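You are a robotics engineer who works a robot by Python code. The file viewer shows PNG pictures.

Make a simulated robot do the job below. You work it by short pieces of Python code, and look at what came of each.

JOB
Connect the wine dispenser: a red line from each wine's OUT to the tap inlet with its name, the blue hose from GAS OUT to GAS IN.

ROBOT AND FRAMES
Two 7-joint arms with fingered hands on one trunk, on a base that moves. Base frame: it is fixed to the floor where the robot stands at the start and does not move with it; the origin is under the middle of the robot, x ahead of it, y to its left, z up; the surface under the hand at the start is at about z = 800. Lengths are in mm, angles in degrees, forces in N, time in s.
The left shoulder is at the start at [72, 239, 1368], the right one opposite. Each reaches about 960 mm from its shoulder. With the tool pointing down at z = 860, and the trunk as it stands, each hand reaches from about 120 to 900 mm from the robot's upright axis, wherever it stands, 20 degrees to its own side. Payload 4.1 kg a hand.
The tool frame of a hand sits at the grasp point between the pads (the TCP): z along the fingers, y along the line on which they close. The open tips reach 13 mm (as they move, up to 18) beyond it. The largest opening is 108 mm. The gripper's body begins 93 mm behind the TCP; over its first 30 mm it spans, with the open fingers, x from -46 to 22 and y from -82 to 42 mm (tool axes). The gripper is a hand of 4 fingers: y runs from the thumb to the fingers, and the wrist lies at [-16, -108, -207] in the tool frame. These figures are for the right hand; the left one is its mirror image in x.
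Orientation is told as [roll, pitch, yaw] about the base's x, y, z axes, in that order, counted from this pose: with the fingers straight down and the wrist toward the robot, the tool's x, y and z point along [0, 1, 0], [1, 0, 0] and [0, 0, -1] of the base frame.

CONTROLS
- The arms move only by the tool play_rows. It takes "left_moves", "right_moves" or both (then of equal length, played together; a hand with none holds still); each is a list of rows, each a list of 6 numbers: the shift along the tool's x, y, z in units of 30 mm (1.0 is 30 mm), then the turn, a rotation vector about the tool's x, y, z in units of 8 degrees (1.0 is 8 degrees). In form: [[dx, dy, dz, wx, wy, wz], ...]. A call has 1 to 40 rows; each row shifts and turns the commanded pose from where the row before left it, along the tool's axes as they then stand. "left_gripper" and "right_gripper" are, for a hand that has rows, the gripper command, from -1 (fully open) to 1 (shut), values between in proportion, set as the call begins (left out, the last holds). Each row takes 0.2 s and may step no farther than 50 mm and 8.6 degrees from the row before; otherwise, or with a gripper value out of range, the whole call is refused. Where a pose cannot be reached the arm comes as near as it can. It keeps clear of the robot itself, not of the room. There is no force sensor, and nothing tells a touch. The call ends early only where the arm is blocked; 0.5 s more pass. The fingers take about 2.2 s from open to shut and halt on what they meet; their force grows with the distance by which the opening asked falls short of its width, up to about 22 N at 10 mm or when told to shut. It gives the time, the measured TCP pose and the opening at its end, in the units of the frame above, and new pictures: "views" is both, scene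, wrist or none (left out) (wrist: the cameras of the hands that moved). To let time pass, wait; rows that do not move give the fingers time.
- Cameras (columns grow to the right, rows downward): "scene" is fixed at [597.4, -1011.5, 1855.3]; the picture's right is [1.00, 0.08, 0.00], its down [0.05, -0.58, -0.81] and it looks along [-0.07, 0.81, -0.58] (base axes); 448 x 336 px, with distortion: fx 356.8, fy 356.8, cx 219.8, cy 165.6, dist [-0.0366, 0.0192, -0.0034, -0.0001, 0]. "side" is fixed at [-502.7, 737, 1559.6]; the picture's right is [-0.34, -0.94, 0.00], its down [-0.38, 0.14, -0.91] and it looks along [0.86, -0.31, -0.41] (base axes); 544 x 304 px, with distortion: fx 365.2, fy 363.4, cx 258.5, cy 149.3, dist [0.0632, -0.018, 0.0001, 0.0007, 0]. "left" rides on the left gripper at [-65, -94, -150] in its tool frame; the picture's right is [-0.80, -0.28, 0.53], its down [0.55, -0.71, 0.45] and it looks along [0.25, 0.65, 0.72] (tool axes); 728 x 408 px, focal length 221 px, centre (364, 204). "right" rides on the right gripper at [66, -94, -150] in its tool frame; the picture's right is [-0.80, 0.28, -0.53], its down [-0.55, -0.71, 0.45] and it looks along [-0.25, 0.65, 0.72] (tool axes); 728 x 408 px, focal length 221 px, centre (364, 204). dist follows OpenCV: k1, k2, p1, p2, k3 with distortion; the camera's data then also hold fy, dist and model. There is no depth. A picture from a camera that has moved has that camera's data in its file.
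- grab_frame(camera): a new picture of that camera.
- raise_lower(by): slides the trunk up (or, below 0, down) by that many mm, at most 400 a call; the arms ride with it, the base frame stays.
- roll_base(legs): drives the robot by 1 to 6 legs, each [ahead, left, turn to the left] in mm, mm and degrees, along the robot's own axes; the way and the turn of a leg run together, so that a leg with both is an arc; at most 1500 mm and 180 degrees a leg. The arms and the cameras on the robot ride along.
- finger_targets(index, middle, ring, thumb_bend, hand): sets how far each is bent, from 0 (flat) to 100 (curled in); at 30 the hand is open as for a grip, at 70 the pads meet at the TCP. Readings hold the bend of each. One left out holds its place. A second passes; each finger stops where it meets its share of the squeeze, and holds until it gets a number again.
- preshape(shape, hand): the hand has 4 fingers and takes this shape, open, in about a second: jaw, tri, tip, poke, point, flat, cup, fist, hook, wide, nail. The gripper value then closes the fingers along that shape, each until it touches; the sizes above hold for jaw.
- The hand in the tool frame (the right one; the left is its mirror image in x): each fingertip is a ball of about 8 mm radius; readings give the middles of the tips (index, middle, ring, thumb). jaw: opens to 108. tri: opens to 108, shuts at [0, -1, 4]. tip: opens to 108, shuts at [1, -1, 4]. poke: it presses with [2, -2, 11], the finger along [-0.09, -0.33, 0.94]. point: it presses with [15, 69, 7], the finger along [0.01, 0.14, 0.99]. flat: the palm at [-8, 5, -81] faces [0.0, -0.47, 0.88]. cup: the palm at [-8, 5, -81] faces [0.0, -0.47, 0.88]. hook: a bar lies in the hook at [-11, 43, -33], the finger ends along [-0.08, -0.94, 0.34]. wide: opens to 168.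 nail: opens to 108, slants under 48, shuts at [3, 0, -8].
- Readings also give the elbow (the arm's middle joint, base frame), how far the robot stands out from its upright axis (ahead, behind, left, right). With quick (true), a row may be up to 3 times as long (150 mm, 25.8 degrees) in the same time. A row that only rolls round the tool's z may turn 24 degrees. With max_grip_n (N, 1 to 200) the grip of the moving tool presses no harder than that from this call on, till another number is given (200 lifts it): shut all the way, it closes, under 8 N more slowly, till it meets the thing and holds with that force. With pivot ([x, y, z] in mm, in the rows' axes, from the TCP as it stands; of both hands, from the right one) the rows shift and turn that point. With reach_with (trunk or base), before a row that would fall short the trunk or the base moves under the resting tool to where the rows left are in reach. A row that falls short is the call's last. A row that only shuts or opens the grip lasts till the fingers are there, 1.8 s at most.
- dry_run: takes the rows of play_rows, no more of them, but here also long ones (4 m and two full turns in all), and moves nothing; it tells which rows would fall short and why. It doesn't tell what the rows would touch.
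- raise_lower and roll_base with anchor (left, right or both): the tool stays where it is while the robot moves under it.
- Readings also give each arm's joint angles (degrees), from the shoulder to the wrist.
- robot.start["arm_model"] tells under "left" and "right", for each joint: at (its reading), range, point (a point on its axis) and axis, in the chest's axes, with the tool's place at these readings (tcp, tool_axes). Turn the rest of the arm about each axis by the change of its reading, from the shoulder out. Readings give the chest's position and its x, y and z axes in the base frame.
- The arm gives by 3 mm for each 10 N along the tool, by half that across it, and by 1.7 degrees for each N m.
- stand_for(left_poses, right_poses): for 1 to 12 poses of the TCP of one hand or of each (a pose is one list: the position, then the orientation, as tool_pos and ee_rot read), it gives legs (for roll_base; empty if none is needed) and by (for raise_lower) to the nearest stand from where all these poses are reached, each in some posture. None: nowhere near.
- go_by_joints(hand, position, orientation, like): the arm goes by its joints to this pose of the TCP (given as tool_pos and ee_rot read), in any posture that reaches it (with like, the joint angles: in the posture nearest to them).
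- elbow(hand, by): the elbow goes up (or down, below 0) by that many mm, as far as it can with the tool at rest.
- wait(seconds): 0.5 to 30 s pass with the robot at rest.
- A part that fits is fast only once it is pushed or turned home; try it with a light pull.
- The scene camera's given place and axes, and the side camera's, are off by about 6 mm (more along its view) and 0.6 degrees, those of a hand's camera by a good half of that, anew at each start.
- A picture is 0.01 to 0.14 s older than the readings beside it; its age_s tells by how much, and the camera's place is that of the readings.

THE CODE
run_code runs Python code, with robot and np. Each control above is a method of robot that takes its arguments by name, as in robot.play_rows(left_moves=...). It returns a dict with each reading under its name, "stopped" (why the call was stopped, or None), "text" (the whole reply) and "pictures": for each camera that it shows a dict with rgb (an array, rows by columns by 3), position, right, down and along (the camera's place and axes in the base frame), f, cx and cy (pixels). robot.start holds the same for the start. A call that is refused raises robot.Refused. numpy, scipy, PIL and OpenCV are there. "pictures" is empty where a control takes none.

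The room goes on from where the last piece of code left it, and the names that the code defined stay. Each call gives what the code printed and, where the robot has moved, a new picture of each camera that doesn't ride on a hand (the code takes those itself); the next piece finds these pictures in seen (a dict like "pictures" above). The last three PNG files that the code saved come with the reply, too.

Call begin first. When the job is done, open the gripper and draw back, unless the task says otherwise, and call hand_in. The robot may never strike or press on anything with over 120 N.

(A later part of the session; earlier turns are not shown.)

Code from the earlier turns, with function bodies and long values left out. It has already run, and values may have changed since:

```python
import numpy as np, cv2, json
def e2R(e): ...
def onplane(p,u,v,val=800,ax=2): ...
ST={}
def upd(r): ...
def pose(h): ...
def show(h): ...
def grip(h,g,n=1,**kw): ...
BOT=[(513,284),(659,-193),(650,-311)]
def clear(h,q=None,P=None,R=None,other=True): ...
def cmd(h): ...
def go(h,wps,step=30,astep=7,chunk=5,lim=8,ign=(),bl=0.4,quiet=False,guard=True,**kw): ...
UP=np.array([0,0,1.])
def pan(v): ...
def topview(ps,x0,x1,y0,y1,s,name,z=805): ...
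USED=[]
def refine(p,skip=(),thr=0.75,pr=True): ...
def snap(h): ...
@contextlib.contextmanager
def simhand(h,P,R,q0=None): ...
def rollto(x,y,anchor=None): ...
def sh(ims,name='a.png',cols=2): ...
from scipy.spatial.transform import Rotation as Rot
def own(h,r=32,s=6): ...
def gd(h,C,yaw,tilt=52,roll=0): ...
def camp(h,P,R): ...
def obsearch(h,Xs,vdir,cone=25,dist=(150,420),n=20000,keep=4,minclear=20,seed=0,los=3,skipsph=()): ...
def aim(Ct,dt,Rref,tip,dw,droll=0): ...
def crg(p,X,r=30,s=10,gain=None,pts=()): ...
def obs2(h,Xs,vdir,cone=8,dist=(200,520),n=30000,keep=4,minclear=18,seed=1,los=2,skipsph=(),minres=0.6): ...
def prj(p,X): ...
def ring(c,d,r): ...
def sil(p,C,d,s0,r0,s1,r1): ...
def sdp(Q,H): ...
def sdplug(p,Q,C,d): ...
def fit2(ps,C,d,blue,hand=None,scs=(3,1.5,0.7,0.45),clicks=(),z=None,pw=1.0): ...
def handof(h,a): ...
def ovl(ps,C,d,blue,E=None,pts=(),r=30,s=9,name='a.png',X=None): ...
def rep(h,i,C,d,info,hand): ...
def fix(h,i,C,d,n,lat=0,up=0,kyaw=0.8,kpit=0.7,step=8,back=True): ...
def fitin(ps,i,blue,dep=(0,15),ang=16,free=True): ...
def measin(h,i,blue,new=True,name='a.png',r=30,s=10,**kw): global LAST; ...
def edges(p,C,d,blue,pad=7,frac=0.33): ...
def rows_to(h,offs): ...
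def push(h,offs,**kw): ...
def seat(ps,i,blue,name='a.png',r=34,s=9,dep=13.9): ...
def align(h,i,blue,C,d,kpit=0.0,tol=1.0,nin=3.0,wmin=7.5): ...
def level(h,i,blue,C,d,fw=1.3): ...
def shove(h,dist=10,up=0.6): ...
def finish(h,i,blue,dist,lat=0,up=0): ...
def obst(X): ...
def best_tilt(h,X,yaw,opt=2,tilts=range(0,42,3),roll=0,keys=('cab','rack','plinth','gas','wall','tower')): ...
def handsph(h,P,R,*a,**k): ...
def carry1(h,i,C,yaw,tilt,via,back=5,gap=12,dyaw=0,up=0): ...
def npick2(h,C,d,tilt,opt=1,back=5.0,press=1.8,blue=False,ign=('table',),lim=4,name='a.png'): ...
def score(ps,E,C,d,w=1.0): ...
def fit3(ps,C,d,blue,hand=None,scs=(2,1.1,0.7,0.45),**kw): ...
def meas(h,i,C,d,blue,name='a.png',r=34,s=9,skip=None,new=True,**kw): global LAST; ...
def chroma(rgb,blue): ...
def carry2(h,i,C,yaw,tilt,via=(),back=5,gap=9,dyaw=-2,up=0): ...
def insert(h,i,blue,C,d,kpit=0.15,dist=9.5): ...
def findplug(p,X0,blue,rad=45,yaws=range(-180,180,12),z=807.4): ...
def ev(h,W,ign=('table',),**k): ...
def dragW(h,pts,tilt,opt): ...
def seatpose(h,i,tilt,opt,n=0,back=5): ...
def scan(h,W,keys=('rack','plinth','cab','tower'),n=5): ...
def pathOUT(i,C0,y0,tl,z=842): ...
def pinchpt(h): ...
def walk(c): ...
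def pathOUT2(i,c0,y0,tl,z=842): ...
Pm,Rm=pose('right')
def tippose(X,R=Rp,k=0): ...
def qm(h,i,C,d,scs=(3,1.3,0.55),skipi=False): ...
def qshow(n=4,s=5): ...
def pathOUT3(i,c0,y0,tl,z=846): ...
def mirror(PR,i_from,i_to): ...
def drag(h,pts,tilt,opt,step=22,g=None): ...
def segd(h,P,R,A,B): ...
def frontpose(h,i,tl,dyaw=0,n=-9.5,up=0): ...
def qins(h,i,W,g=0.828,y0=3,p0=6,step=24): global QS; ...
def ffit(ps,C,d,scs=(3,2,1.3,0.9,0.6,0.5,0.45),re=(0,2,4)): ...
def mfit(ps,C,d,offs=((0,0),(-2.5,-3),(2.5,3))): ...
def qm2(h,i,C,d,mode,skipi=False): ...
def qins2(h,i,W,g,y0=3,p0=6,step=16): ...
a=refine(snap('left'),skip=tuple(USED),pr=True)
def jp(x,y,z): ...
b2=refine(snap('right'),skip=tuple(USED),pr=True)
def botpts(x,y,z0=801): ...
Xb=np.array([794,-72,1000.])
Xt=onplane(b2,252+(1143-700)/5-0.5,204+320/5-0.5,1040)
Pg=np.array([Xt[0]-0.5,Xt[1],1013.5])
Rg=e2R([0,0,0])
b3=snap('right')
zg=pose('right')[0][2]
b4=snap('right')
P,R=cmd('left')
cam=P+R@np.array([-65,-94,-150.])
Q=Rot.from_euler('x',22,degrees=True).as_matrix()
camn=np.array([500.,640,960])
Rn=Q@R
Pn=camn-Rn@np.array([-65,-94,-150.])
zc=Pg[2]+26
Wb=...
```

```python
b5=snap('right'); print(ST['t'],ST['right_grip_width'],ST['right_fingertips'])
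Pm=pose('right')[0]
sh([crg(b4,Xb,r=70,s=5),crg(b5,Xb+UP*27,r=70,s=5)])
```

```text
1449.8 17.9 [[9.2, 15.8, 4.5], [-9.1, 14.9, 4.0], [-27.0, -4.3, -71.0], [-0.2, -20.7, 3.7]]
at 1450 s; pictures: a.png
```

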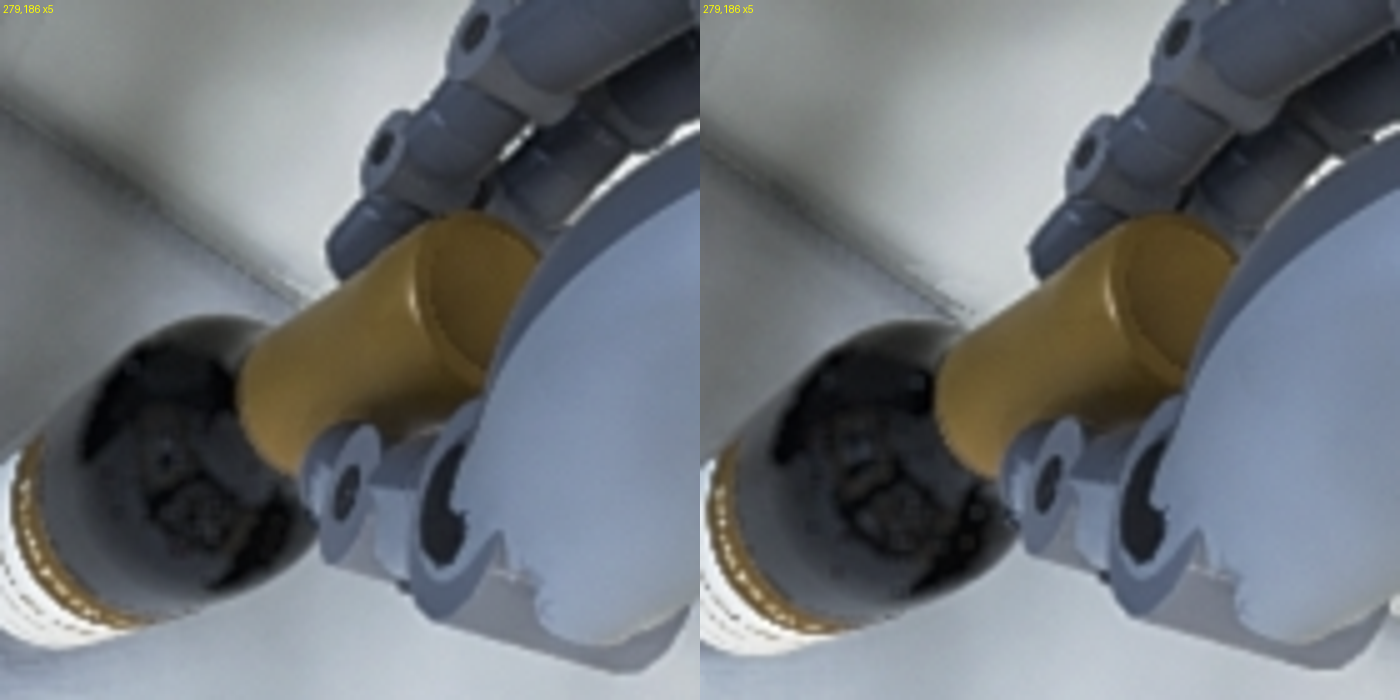

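```python
go('right',Wb[1:],quiet=True,ign=('bot0',),step=18,chunk=40); show('right'); print(ST['right_fingertips'])
BOT[0]=(464,272)
a=snap('left'); b5=snap('right')
Pm=pose('right')[0]; z0=801+Pm[2]-zg
sh([crg(a,np.array([490,275,830.]),r=60,s=6,pts=botpts(Pm[0]-1,Pm[1]+1,z0)[16:]),crg(b5,Pm-UP*12,r=70,s=5)])
print(z0)
```

```text
right [ 465.   272.2 1039.1] [ 0.1  0.3 -0.1] w 17.3 elb [ 237.4  -26.2 1103.6] q [  22.2   30.8  -58.   135.2    0.8 -103.6   69. ] t 1457.5
[[9.2, 15.8, 4.5], [-9.3, 14.8, 3.8], [-27.0, -4.3, -71.0], [-0.2, -20.7, 3.7]]
828.1999999999999
at 1457 s; pictures: scene, side, a.png
```

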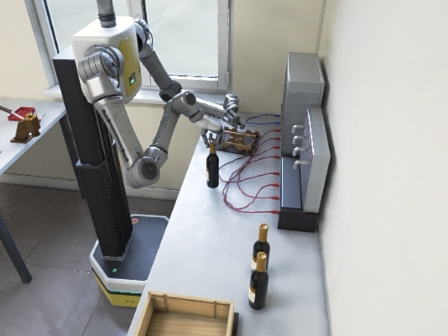

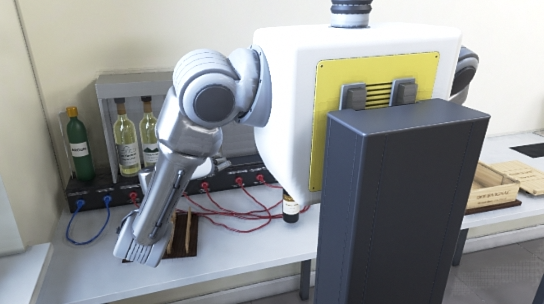

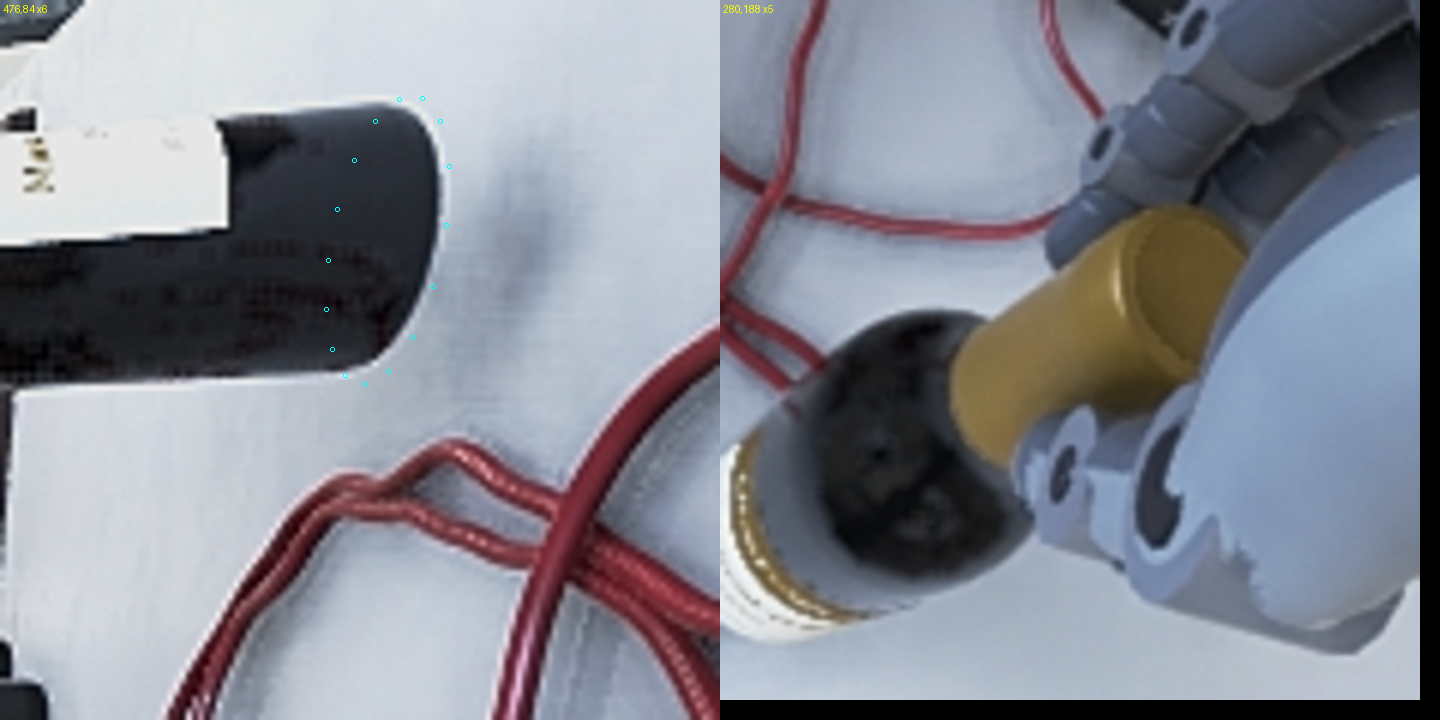

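```python
go('right',[(np.array([464.,272,1013.0]),Rg)],quiet=True,ign=('bot0',),step=6,lim=2); show('right')
a1=snap('left'); Pm=pose('right')[0]
im1=crg(a1,np.array([500,275,815.]),r=55,s=6,pts=botpts(Pm[0]-1,Pm[1]+1,801)[16:])
go('right',[(np.array([517.,281.5,1013.0]),Rg)],quiet=True,ign=('bot0',),step=5,lim=2,chunk=40); show('right')
a2=snap('left'); Pm=pose('right')[0]
sh([im1,crg(a2,np.array([500,275,815.]),r=55,s=6,pts=botpts(Pm[0]-1,Pm[1]+1,801)[16:])])
```

```text
right [ 465.2  270.6 1012.1] [ 0.1 -0.1 -0.1] w 17.7 elb [ 225.2  -31.4 1097.2] q [ 20.   31.3 -59.4 132.2  -2.  -98.9  69.3] t 1459.0
right [ 516.2  282.3 1012.5] [ 0.   0.7 -0.1] w 19.8 elb [ 257.2  -18.6 1104.3] q [ 25.3  29.4 -56.2 124.8   3.9 -96.2  67.9] t 1461.7
at 1462 s; pictures: scene, side, a.png
```

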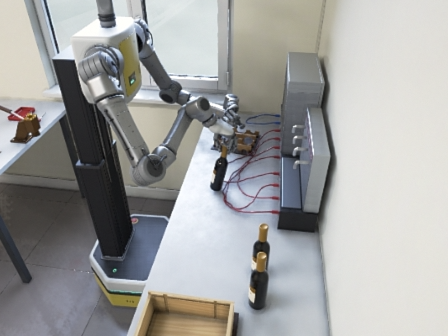

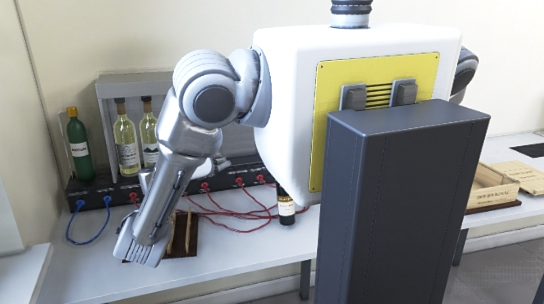

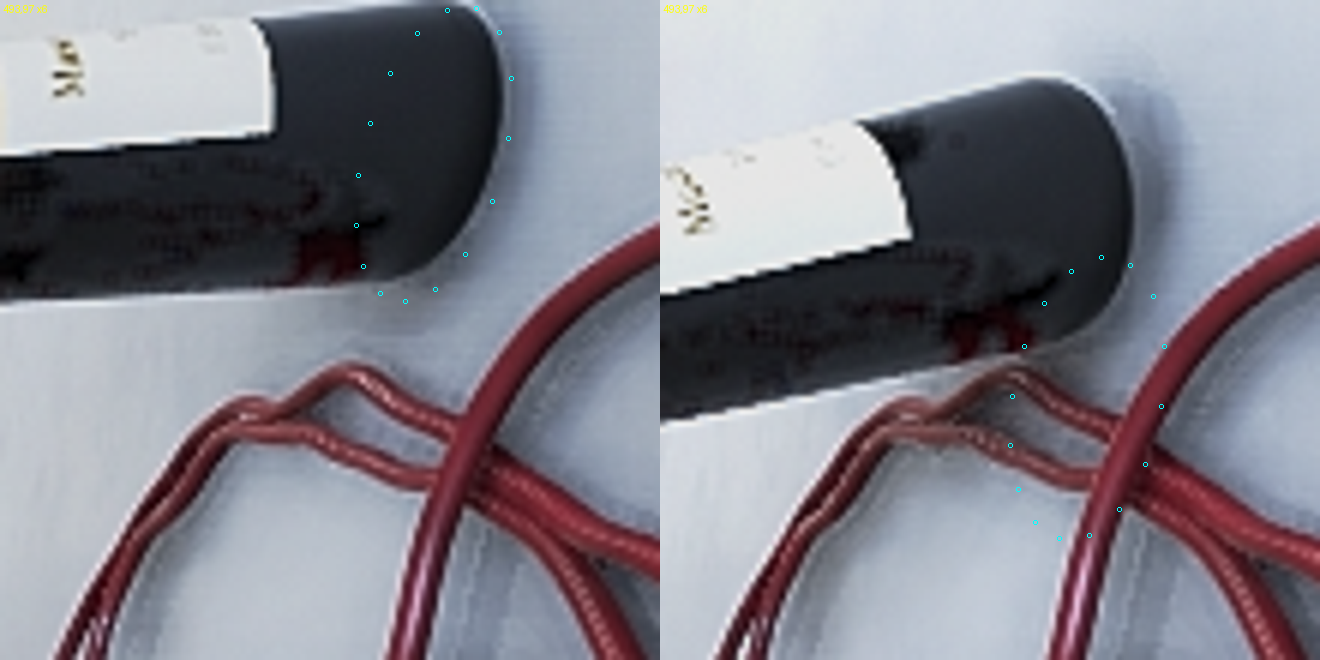

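```python
go('right',[(np.array([478.,274,1013.5]),Rg)],quiet=True,ign=('bot0',),step=5,lim=2,chunk=40); show('right')
a1=snap('left'); Pm=pose('right')[0]
im1=crg(a1,np.array([490,275,830.]),r=70,s=5,pts=botpts(Pm[0]-1,Pm[1]+1,801)[16:])
go('right',[(np.array([476.,274,1019]),Rg)],quiet=True,ign=('bot0',),step=3,lim=2,chunk=40); show('right')
a2=snap('left'); Pm=pose('right')[0]; b6=snap('right'); print(ST['right_fingertips'])
sh([im1,crg(a2,np.array([490,275,830.]),r=70,s=5,pts=botpts(Pm[0]-1,Pm[1]+1,801+Pm[2]-zg)[16:]),crg(b5,np.array([465,272.2,1027]),r=70,s=5),crg(b6,Pm-UP*12,r=70,s=5)])
```

```text
right [ 477.7  273.2 1013.6] [ 0.1 -0.2  0. ] w 19.0 elb [ 234.1  -29.7 1099.4] q [ 21.3  31.1 -58.9 130.4  -0.8 -98.   69.3] t 1463.8
right [ 476.3  274.5 1017.7] [ 0.1 -0.1  0. ] w 18.7 elb [ 233.3  -27.2 1101.9] q [ 21.6  30.8 -58.7 131.2  -0.5 -99.1  69.2] t 1464.7
[[9.9, 14.5, 3.7], [-9.2, 14.0, 4.3], [-27.0, -4.3, -71.0], [-1.1, -22.4, 2.6]]
at 1465 s; pictures: scene, side, a.png
```

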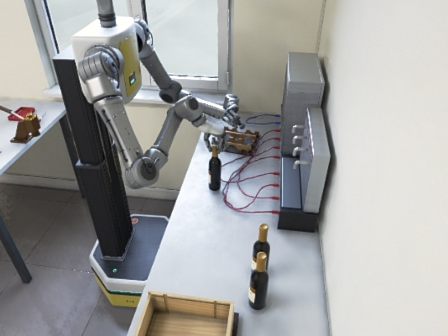

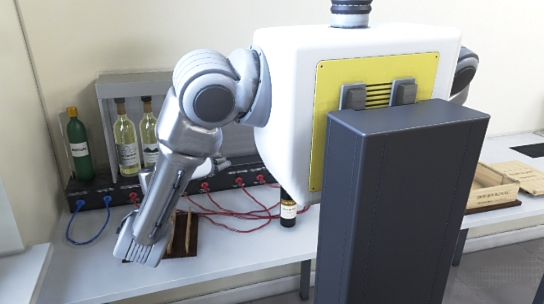

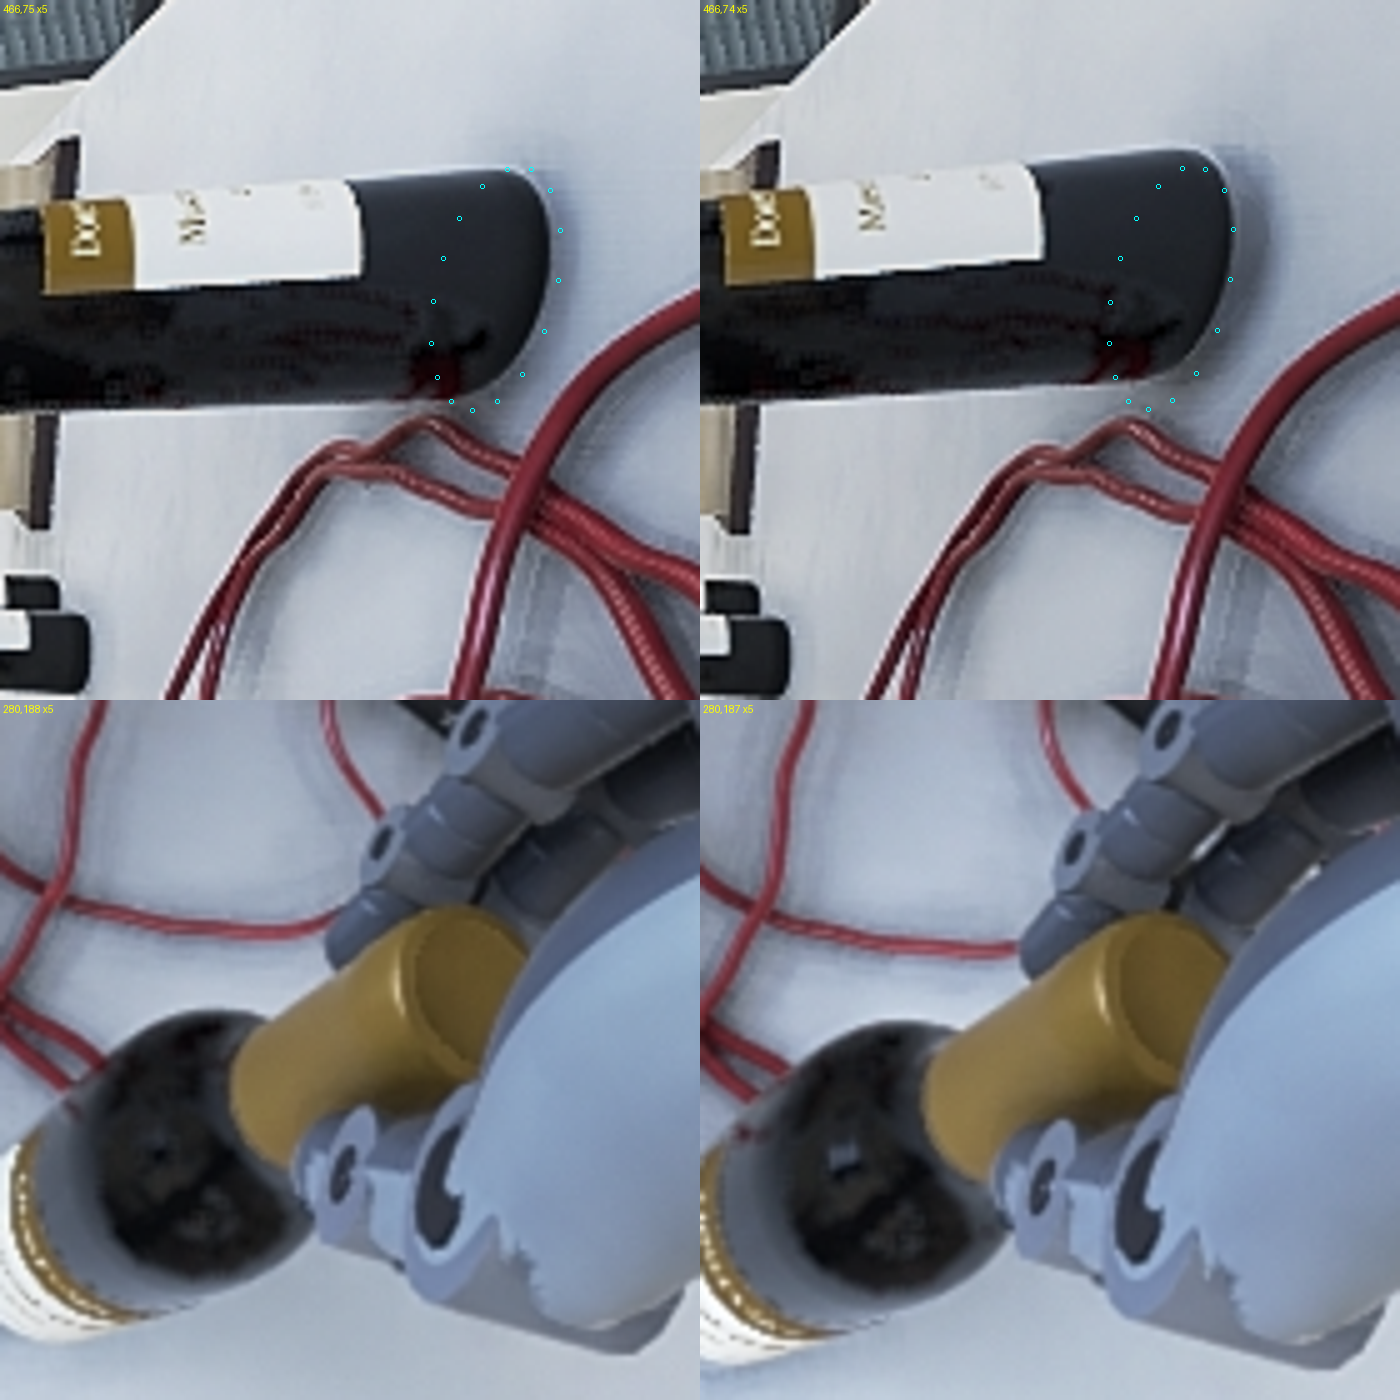

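```python
ims=[]
for x,y in ((497,278),(520,281.5)):
    go('right',([(np.array([477.,274,1016.3]),Rg)] if x<500 else [])+[(np.array([x,y,1016.3]),Rg)],quiet=True,ign=('bot0',),step=4,lim=2,chunk=40); show('right')
    a2=snap('left'); Pm=pose('right')[0]
    ims.append(crg(a2,np.array([505,275,830.]),r=70,s=5,pts=botpts(Pm[0]-1,Pm[1]+1,802)[16:]))
sh(ims)
```

```text
right [ 496.1  277.5 1016.6] [ 0.  -0.1 -0.1] w 18.7 elb [ 243.8  -21.4 1104.4] q [ 23.3  30.1 -57.3 128.2   1.4 -97.6  68.4] t 1466.7
right [ 519.8  282.8 1017.9] [ 0.   0.3 -0.1] w 18.8 elb [ 261.4  -16.5 1107. ] q [ 25.9  29.4 -56.2 124.8   3.9 -96.3  68.1] t 1468.6
at 1469 s; pictures: scene, side, a.png
```

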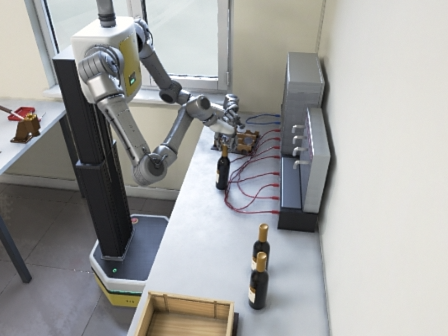

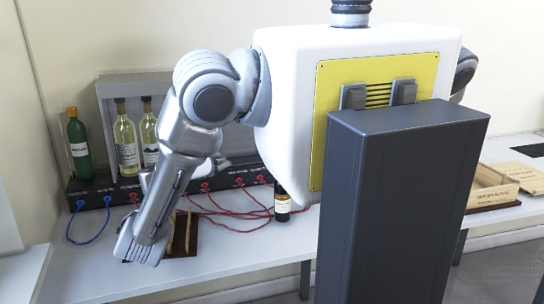

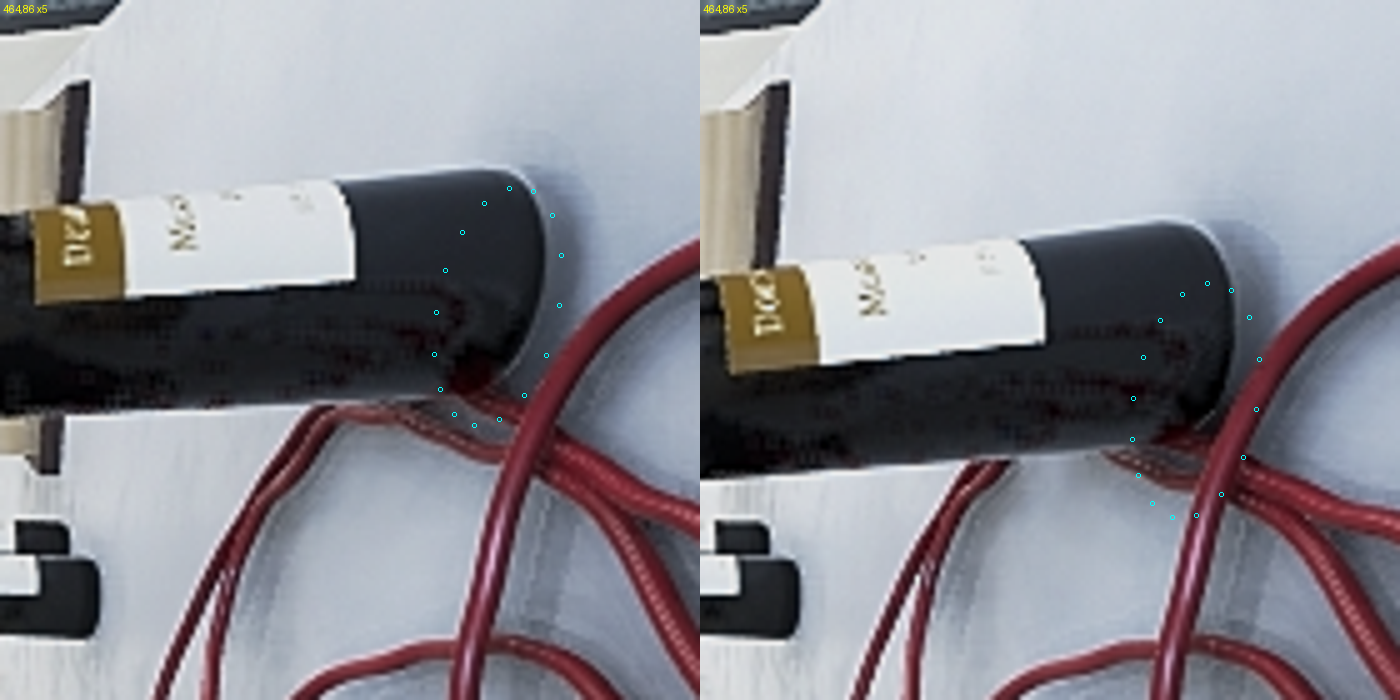

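```python
go('right',[(np.array([474.,284,1017]),Rg)],quiet=True,ign=('bot0',),step=5,lim=2,chunk=40); show('right')
a1=snap('left'); Pm=pose('right')[0]
im1=crg(a1,np.array([490,280,825.]),r=60,s=6,pts=botpts(Pm[0]-1,Pm[1]+1,804)[16:])
topview([a1],430,600,180,400,4,'b.png',z=804)
sh([im1],cols=1)
```

```text
right [ 474.8  284.9 1015.8] [ 0.  -0.1 -0.1] w 18.8 elb [ 239.6  -19.8 1098.8] q [ 22.2  29.7 -60.  130.5  -1.2 -99.7  69.9] t 1471.3
at 1471 s; pictures: scene, side, b.png, a.png
```

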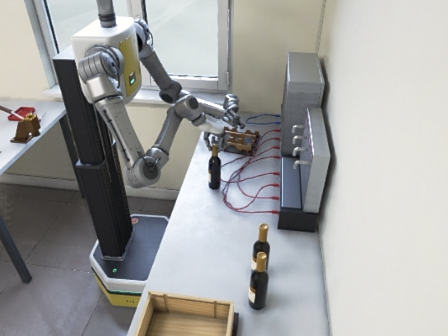

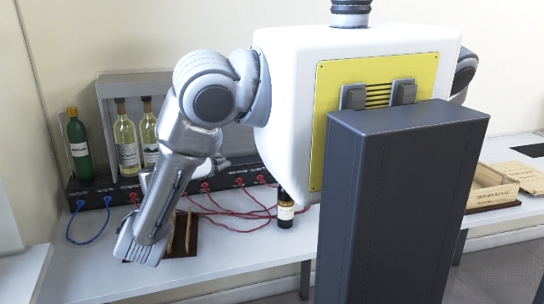

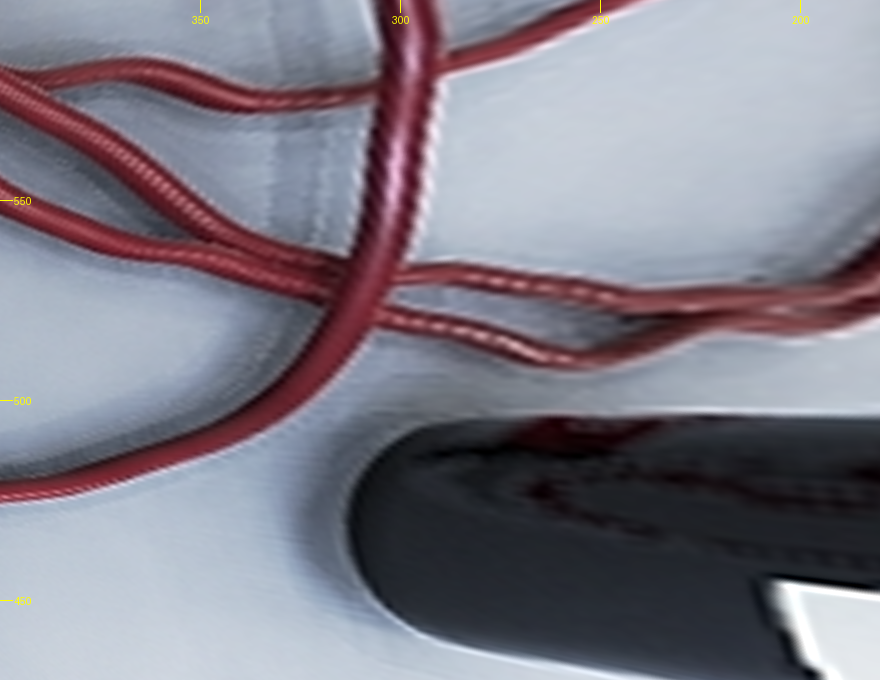

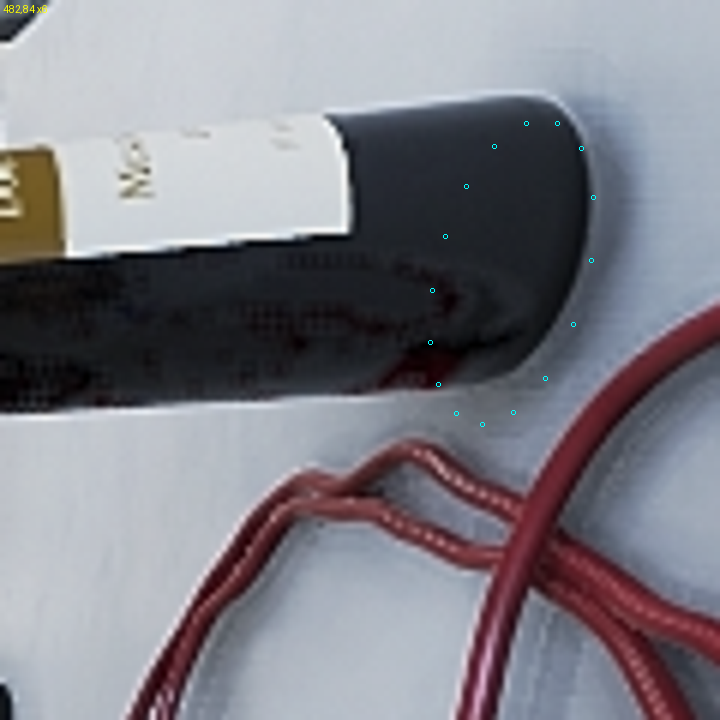

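```python
go('right',[(np.array([488.,284,1017]),Rg)],quiet=True,ign=('bot0',),step=4,lim=2,chunk=40)
go('right',[(np.array([488.,284,1013]),Rg),(np.array([483.,284,1012]),Rg)],quiet=True,ign=('bot0',),step=2,lim=2,chunk=40); show('right')
a1=snap('left'); Pm=pose('right')[0]
im1=crg(a1,np.array([490,280,850.]),r=90,s=5,pts=botpts(Pm[0]-1,Pm[1]+1,801)[16:]+[(np.array([Pm[0]-1+sx*29.5,Pm[1]+1,z]),'yellow') for sx in (-1,1) for z in range(815,940,15)])
sh([im1],cols=1)
```

```text
right [ 482.5  282.3 1012.8] [ 0.  -0.2 -0.1] w 18.8 elb [ 239.2  -22.2 1100.4] q [ 22.4  29.8 -59.1 129.2  -0.6 -98.3  69.4] t 1474.3
at 1474 s; pictures: scene, side, a.png
```

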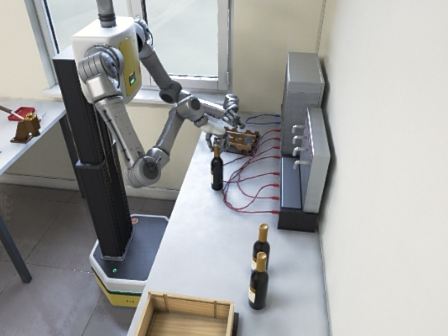

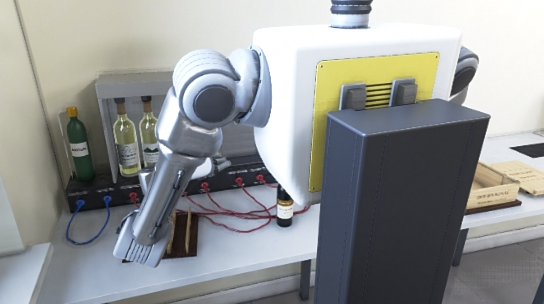

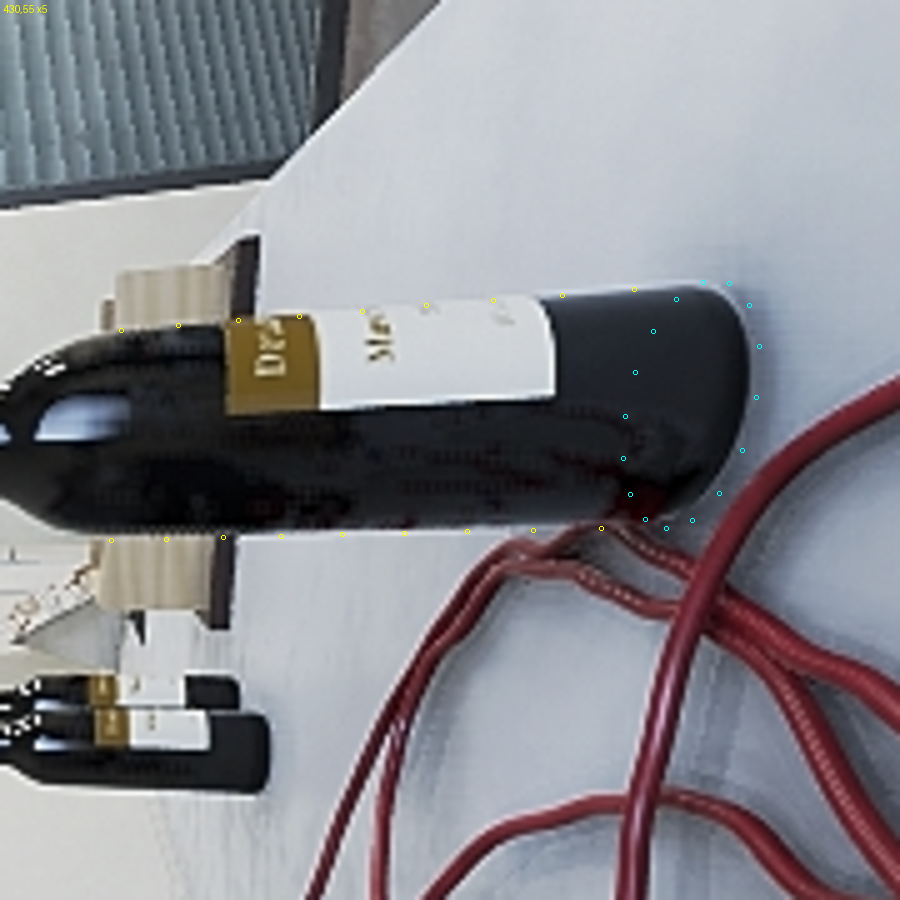

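```python
go('right',[(np.array([483.,284,1011]),Rg)],quiet=True,ign=('bot0',),step=2,lim=2)
grip('right',0.0,n=3,max_grip_n=200); show('right')
BOT[0]=(481.5,283)
go('right',[(np.array([483.,284,1078]),Rg)],quiet=True,ign=('bot0',),step=10,lim=2); show('right')
a1=snap('left'); b7=refine(snap('right'),skip=tuple(USED))
im1=crg(a1,np.array([490,280,850.]),r=90,s=4,pts=botpts(481.5,283,801)[16:]+[(np.array([481.5+sx*29.5,283,z]),'yellow') for sx in (-1,1) for z in range(815,940,15)])
sh([im1,crg(b7,np.array([481.5,283,1000]),r=72,s=5,pts=botpts(481.5,283))])
```

```text
right [ 484.   282.9 1010.5] [0.  0.  0.2] w 52.8 elb [ 238.4  -18.8 1098.7] q [ 22.6  29.5 -59.2 128.7  -0.4 -98.3  69.1] t 1477.0
right [ 482.3  284.  1078.6] [0.  0.  0.2] w 52.8 elb [ 274.8   -6.3 1110. ] q [  27.5   28.   -55.   135.9    5.1 -109.3   67.9] t 1479.3
refine: no landmarks
at 1479 s; pictures: scene, side, a.png
```

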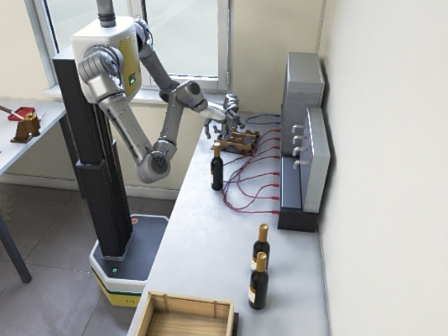

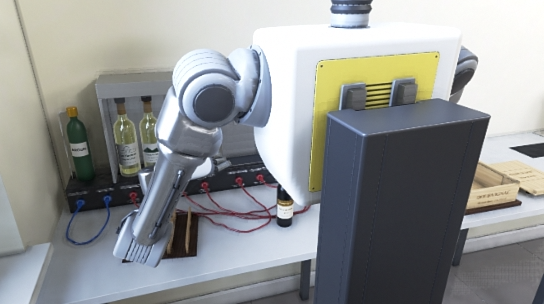

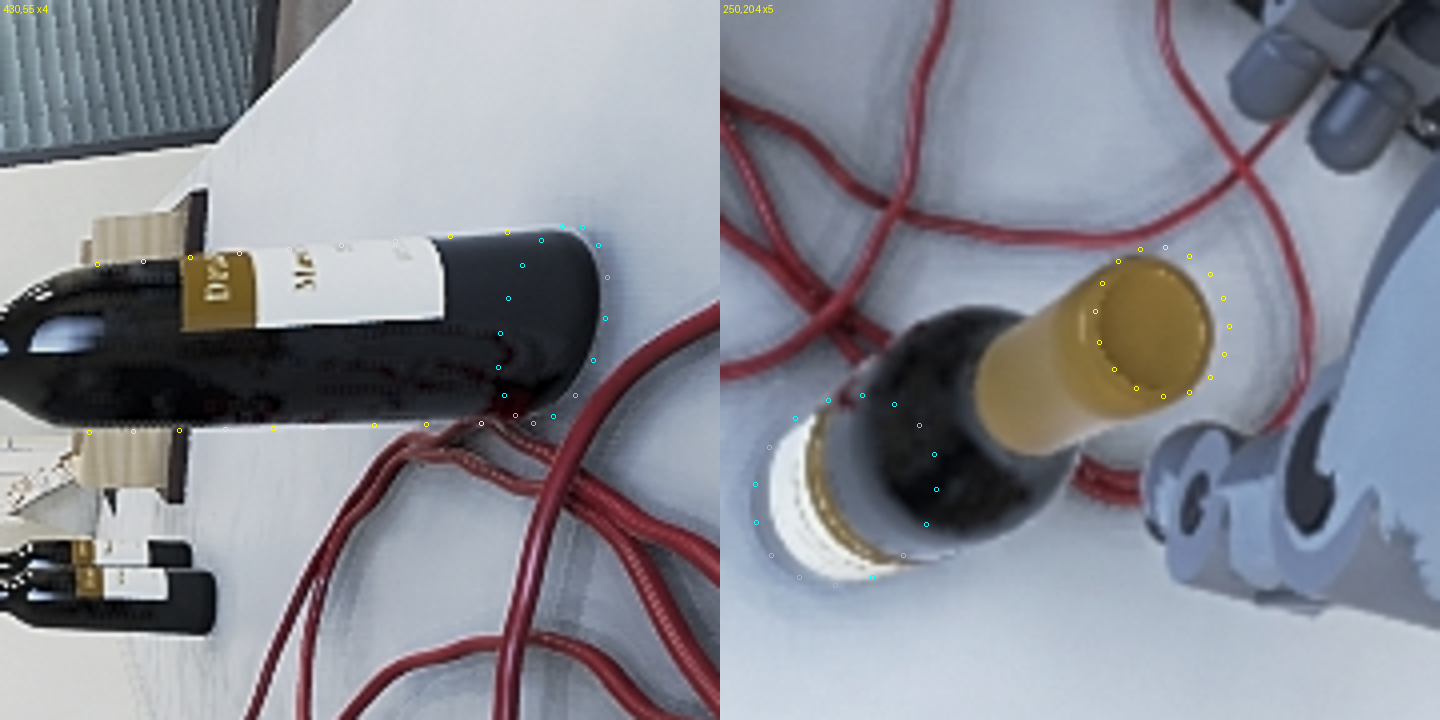

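```python
rollto(-100,380)
upd(robot.preshape(shape='point',hand='right')); print(ST['right_fingertips']); show('right')
Rp=e2R([0,-20,0]); Tp=np.array(ST['right_fingertips'])[0]
def tp(x,y,z): return (np.array([x,y,z],float)-Rp@Tp,Rp)
Wn=[tp(425,283,1020),tp(425,283,850),tp(436,283,817)]
print(ev('right',Wn)); print(ev('right',Wn+[tp(475,283,817)],ign=('table','bot0')))
P,R=Wn[-1]; print({k:(round(v[0]),v[1]) for k,v in clear('right',P=P,R=R,other=False).items() if v[0]<80}); print([np.round(P+R@np.array(t)) for t in ST['right_fingertips']])
```

```text
base None [-98.0, 379.1, 0.4] [-91.9, 381.5, 1411.4]
[[14.7, 68.4, -0.6], [-9.8, -8.6, -55.1], [-26.6, -11.8, -62.2], [10.7, 37.0, -30.6]]
right [ 386.2  291.2 1079. ] [-0.1 -0.1  0.4] w 0.0 elb [ 176.4    0.8 1110.9] q [  27.5   28.   -55.   135.8    5.1 -109.4   67.9] t 1482.7
err 0 marg 17 clear 6 ('bot0', 14, 10) q [ 10.  30. -73.  89. -46. -59. 103.] elb [  52.  -22. 1071.]
err 0 marg 17 clear 165 ('other', 14, 0) q [ 13.  29. -72.  85. -43. -56. 103.] elb [  77.  -13. 1073.]
{'bot0': (6, 14), 'table': (7, 9)}
[array([436., 283., 817.]), array([345., 258., 842.]), array([340., 242., 847.]), array([396., 279., 834.])]
at 1483 s; pictures: scene, side
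```

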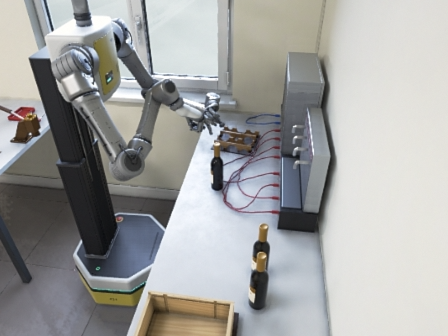

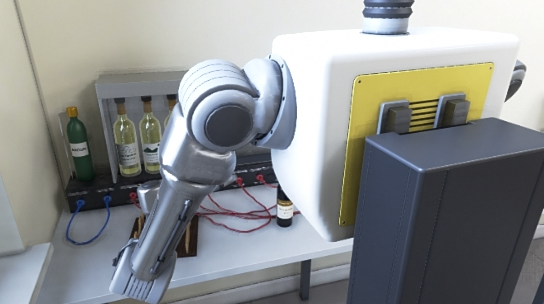

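```python
go('right',[tp(420,290,1060),tp(420,283,1000),tp(425,283,850),tp(434,283,819)],quiet=True,ign=('table','bot0'),step=18); show('right')
P,R=cmd('left'); W=[(P+np.array([70,0,0]),R)]; print(ev('left',W)); go('left',W,quiet=True)
a1=snap('left'); b7=refine(snap('right'),skip=tuple(USED))
Pm,Rm=pose('right'); Ft=Pm+Rm@np.array(ST['right_fingertips'])[0]; print(Ft)
sh([crg(a1,np.array([470,280,840.]),r=90,s=4,pts=botpts(481.5,283,801)[16:]+[(Ft,'red')]),crg(b7,np.array([470,283,840]),r=90,s=4,pts=botpts(481.5,283)[16:]+[(Ft,'red')])])
```

```text
right [371.  268.3 793.9] [ -0.1 -19.9   0.1] w 0.0 elb [  53.   -26.2 1074.8] q [ 10.   30.6 -73.8  89.9 -46.  -59.9 103.5] t 1488.0
err 0 marg 39 clear 83 ('rack', 0, 2) q [ 24.  21. -17.  55. -54.  76.  17.] elb [ 162.  730. 1093.]
refine: no landmarks
[431.4 284.6 818.6]
at 1489 s; pictures: scene, side, a.png
```

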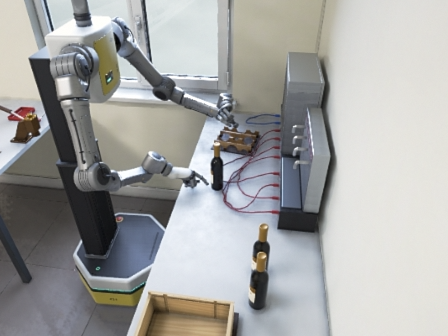

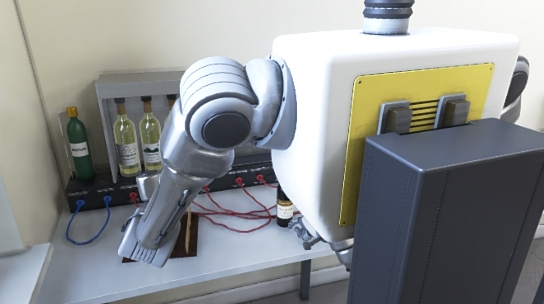

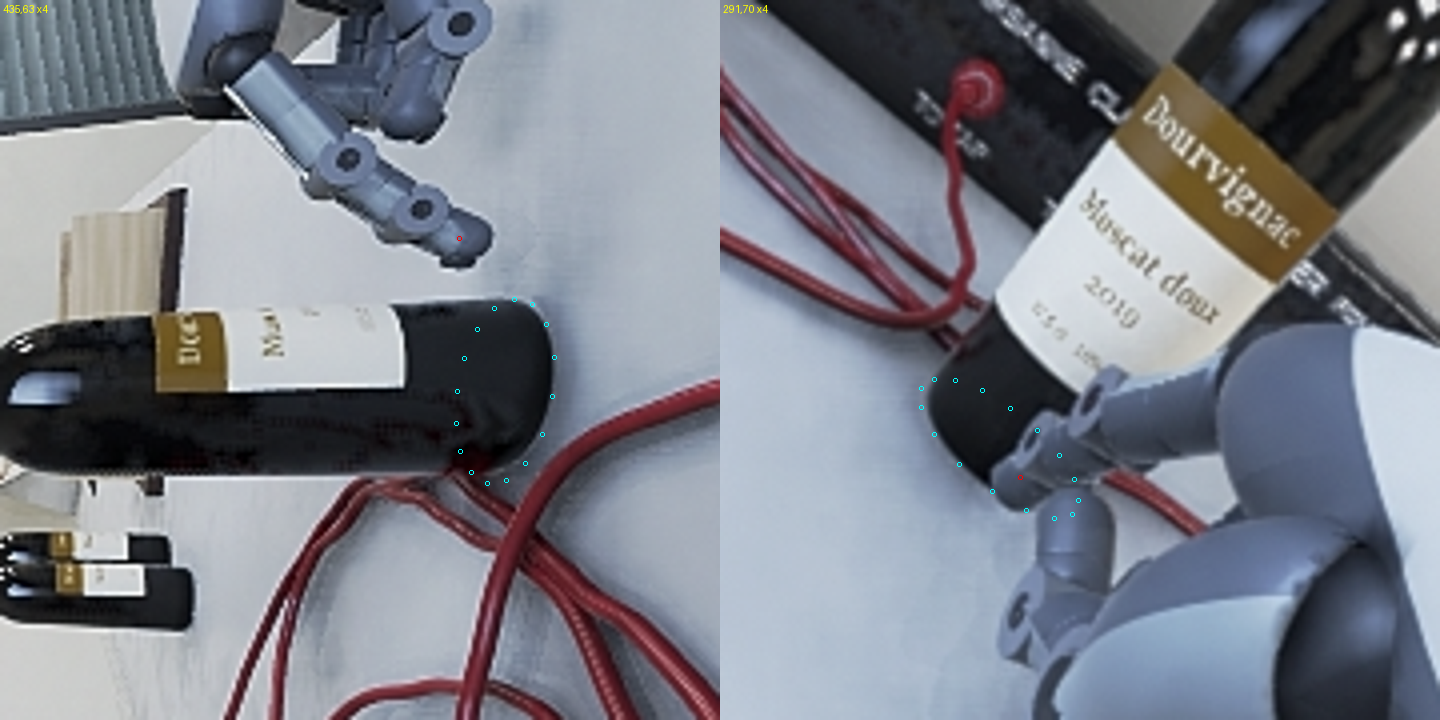

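```python
def botshow(x,y):
    a1=snap('left'); b7=snap('right')
    sh([crg(a1,np.array([495,280,850.]),r=75,s=5,pts=botpts(x,y,801)[16:]+[(np.array([x+sx*29,y,z]),'yellow') for sx in (-1,1) for z in range(815,940,15)]),crg(b7,np.array([x,y,850]),r=94,s=4,pts=botpts(x,y)[16:])])
    return a1,b7
go('right',[tp(461,282.5,818)],quiet=True,ign=('table','bot0'),step=3,lim=2,chunk=40); show('right')
Pm,Rm=pose('right'); Ft=Pm+Rm@np.array(ST['right_fingertips'])[0]; print(Ft)
a1,b7=botshow(Ft[0]+37.5,283)
```

```text
right [397.1 268.2 794.6] [  0.  -19.9   0.1] w 103.7 elb [  72.8  -22.1 1073.9] q [ 12.4  30.  -73.2  87.3 -44.  -58.  103.5] t 1491.5
[458.9 282.9 817. ]
at 1492 s; pictures: scene, side, a.png
```

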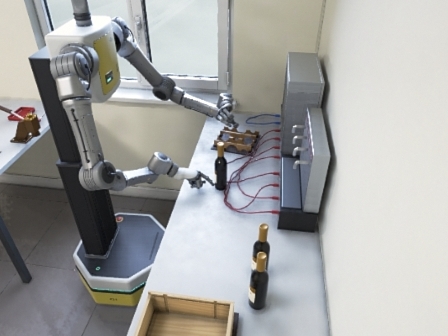

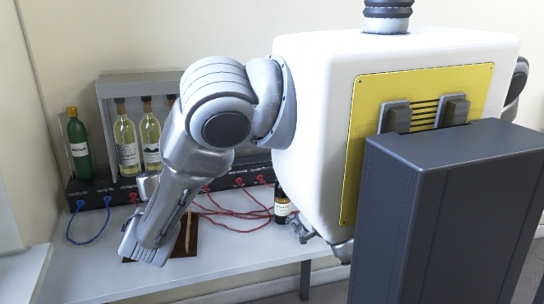

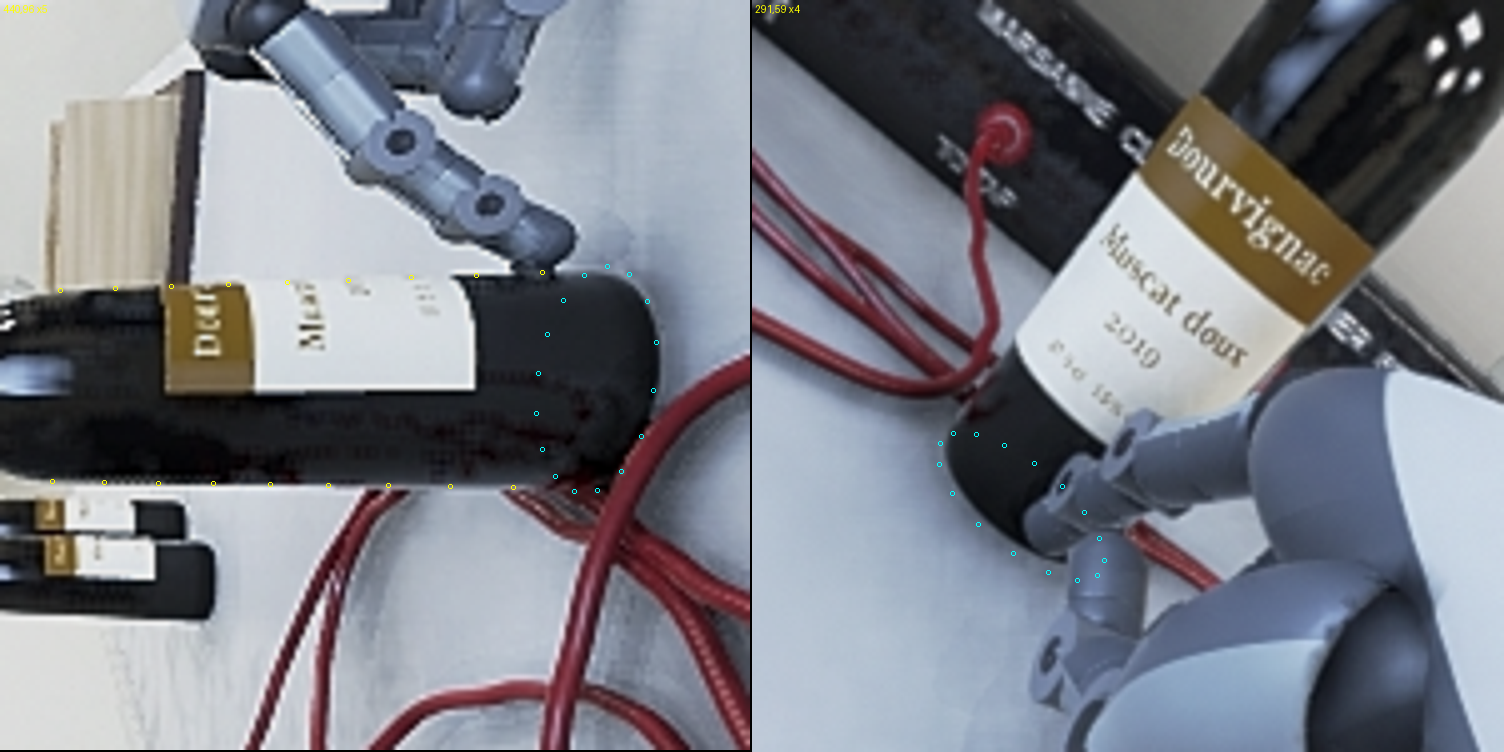

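```python
go('right',[tp(476,285,818)],quiet=True,ign=('table','bot0'),step=3,lim=2,chunk=40); show('right')
Pm,Rm=pose('right'); Ft=Pm+Rm@np.array(ST['right_fingertips'])[0]; print(Ft)
go('right',[tp(440,285,820)],quiet=True,ign=('table','bot0'),step=6,lim=2,chunk=40)
a1,b7=botshow(Ft[0]+38,285)
```

```text
right [411.2 269.8 796.2] [  0.1 -20.1   0.1] w 103.7 elb [  77.3  -16.6 1074.7] q [ 13.5  29.2 -72.5  85.9 -43.1 -57.1 103.1] t 1493.4
[474.9 285.1 818.9]
at 1495 s; pictures: scene, side, a.png
```

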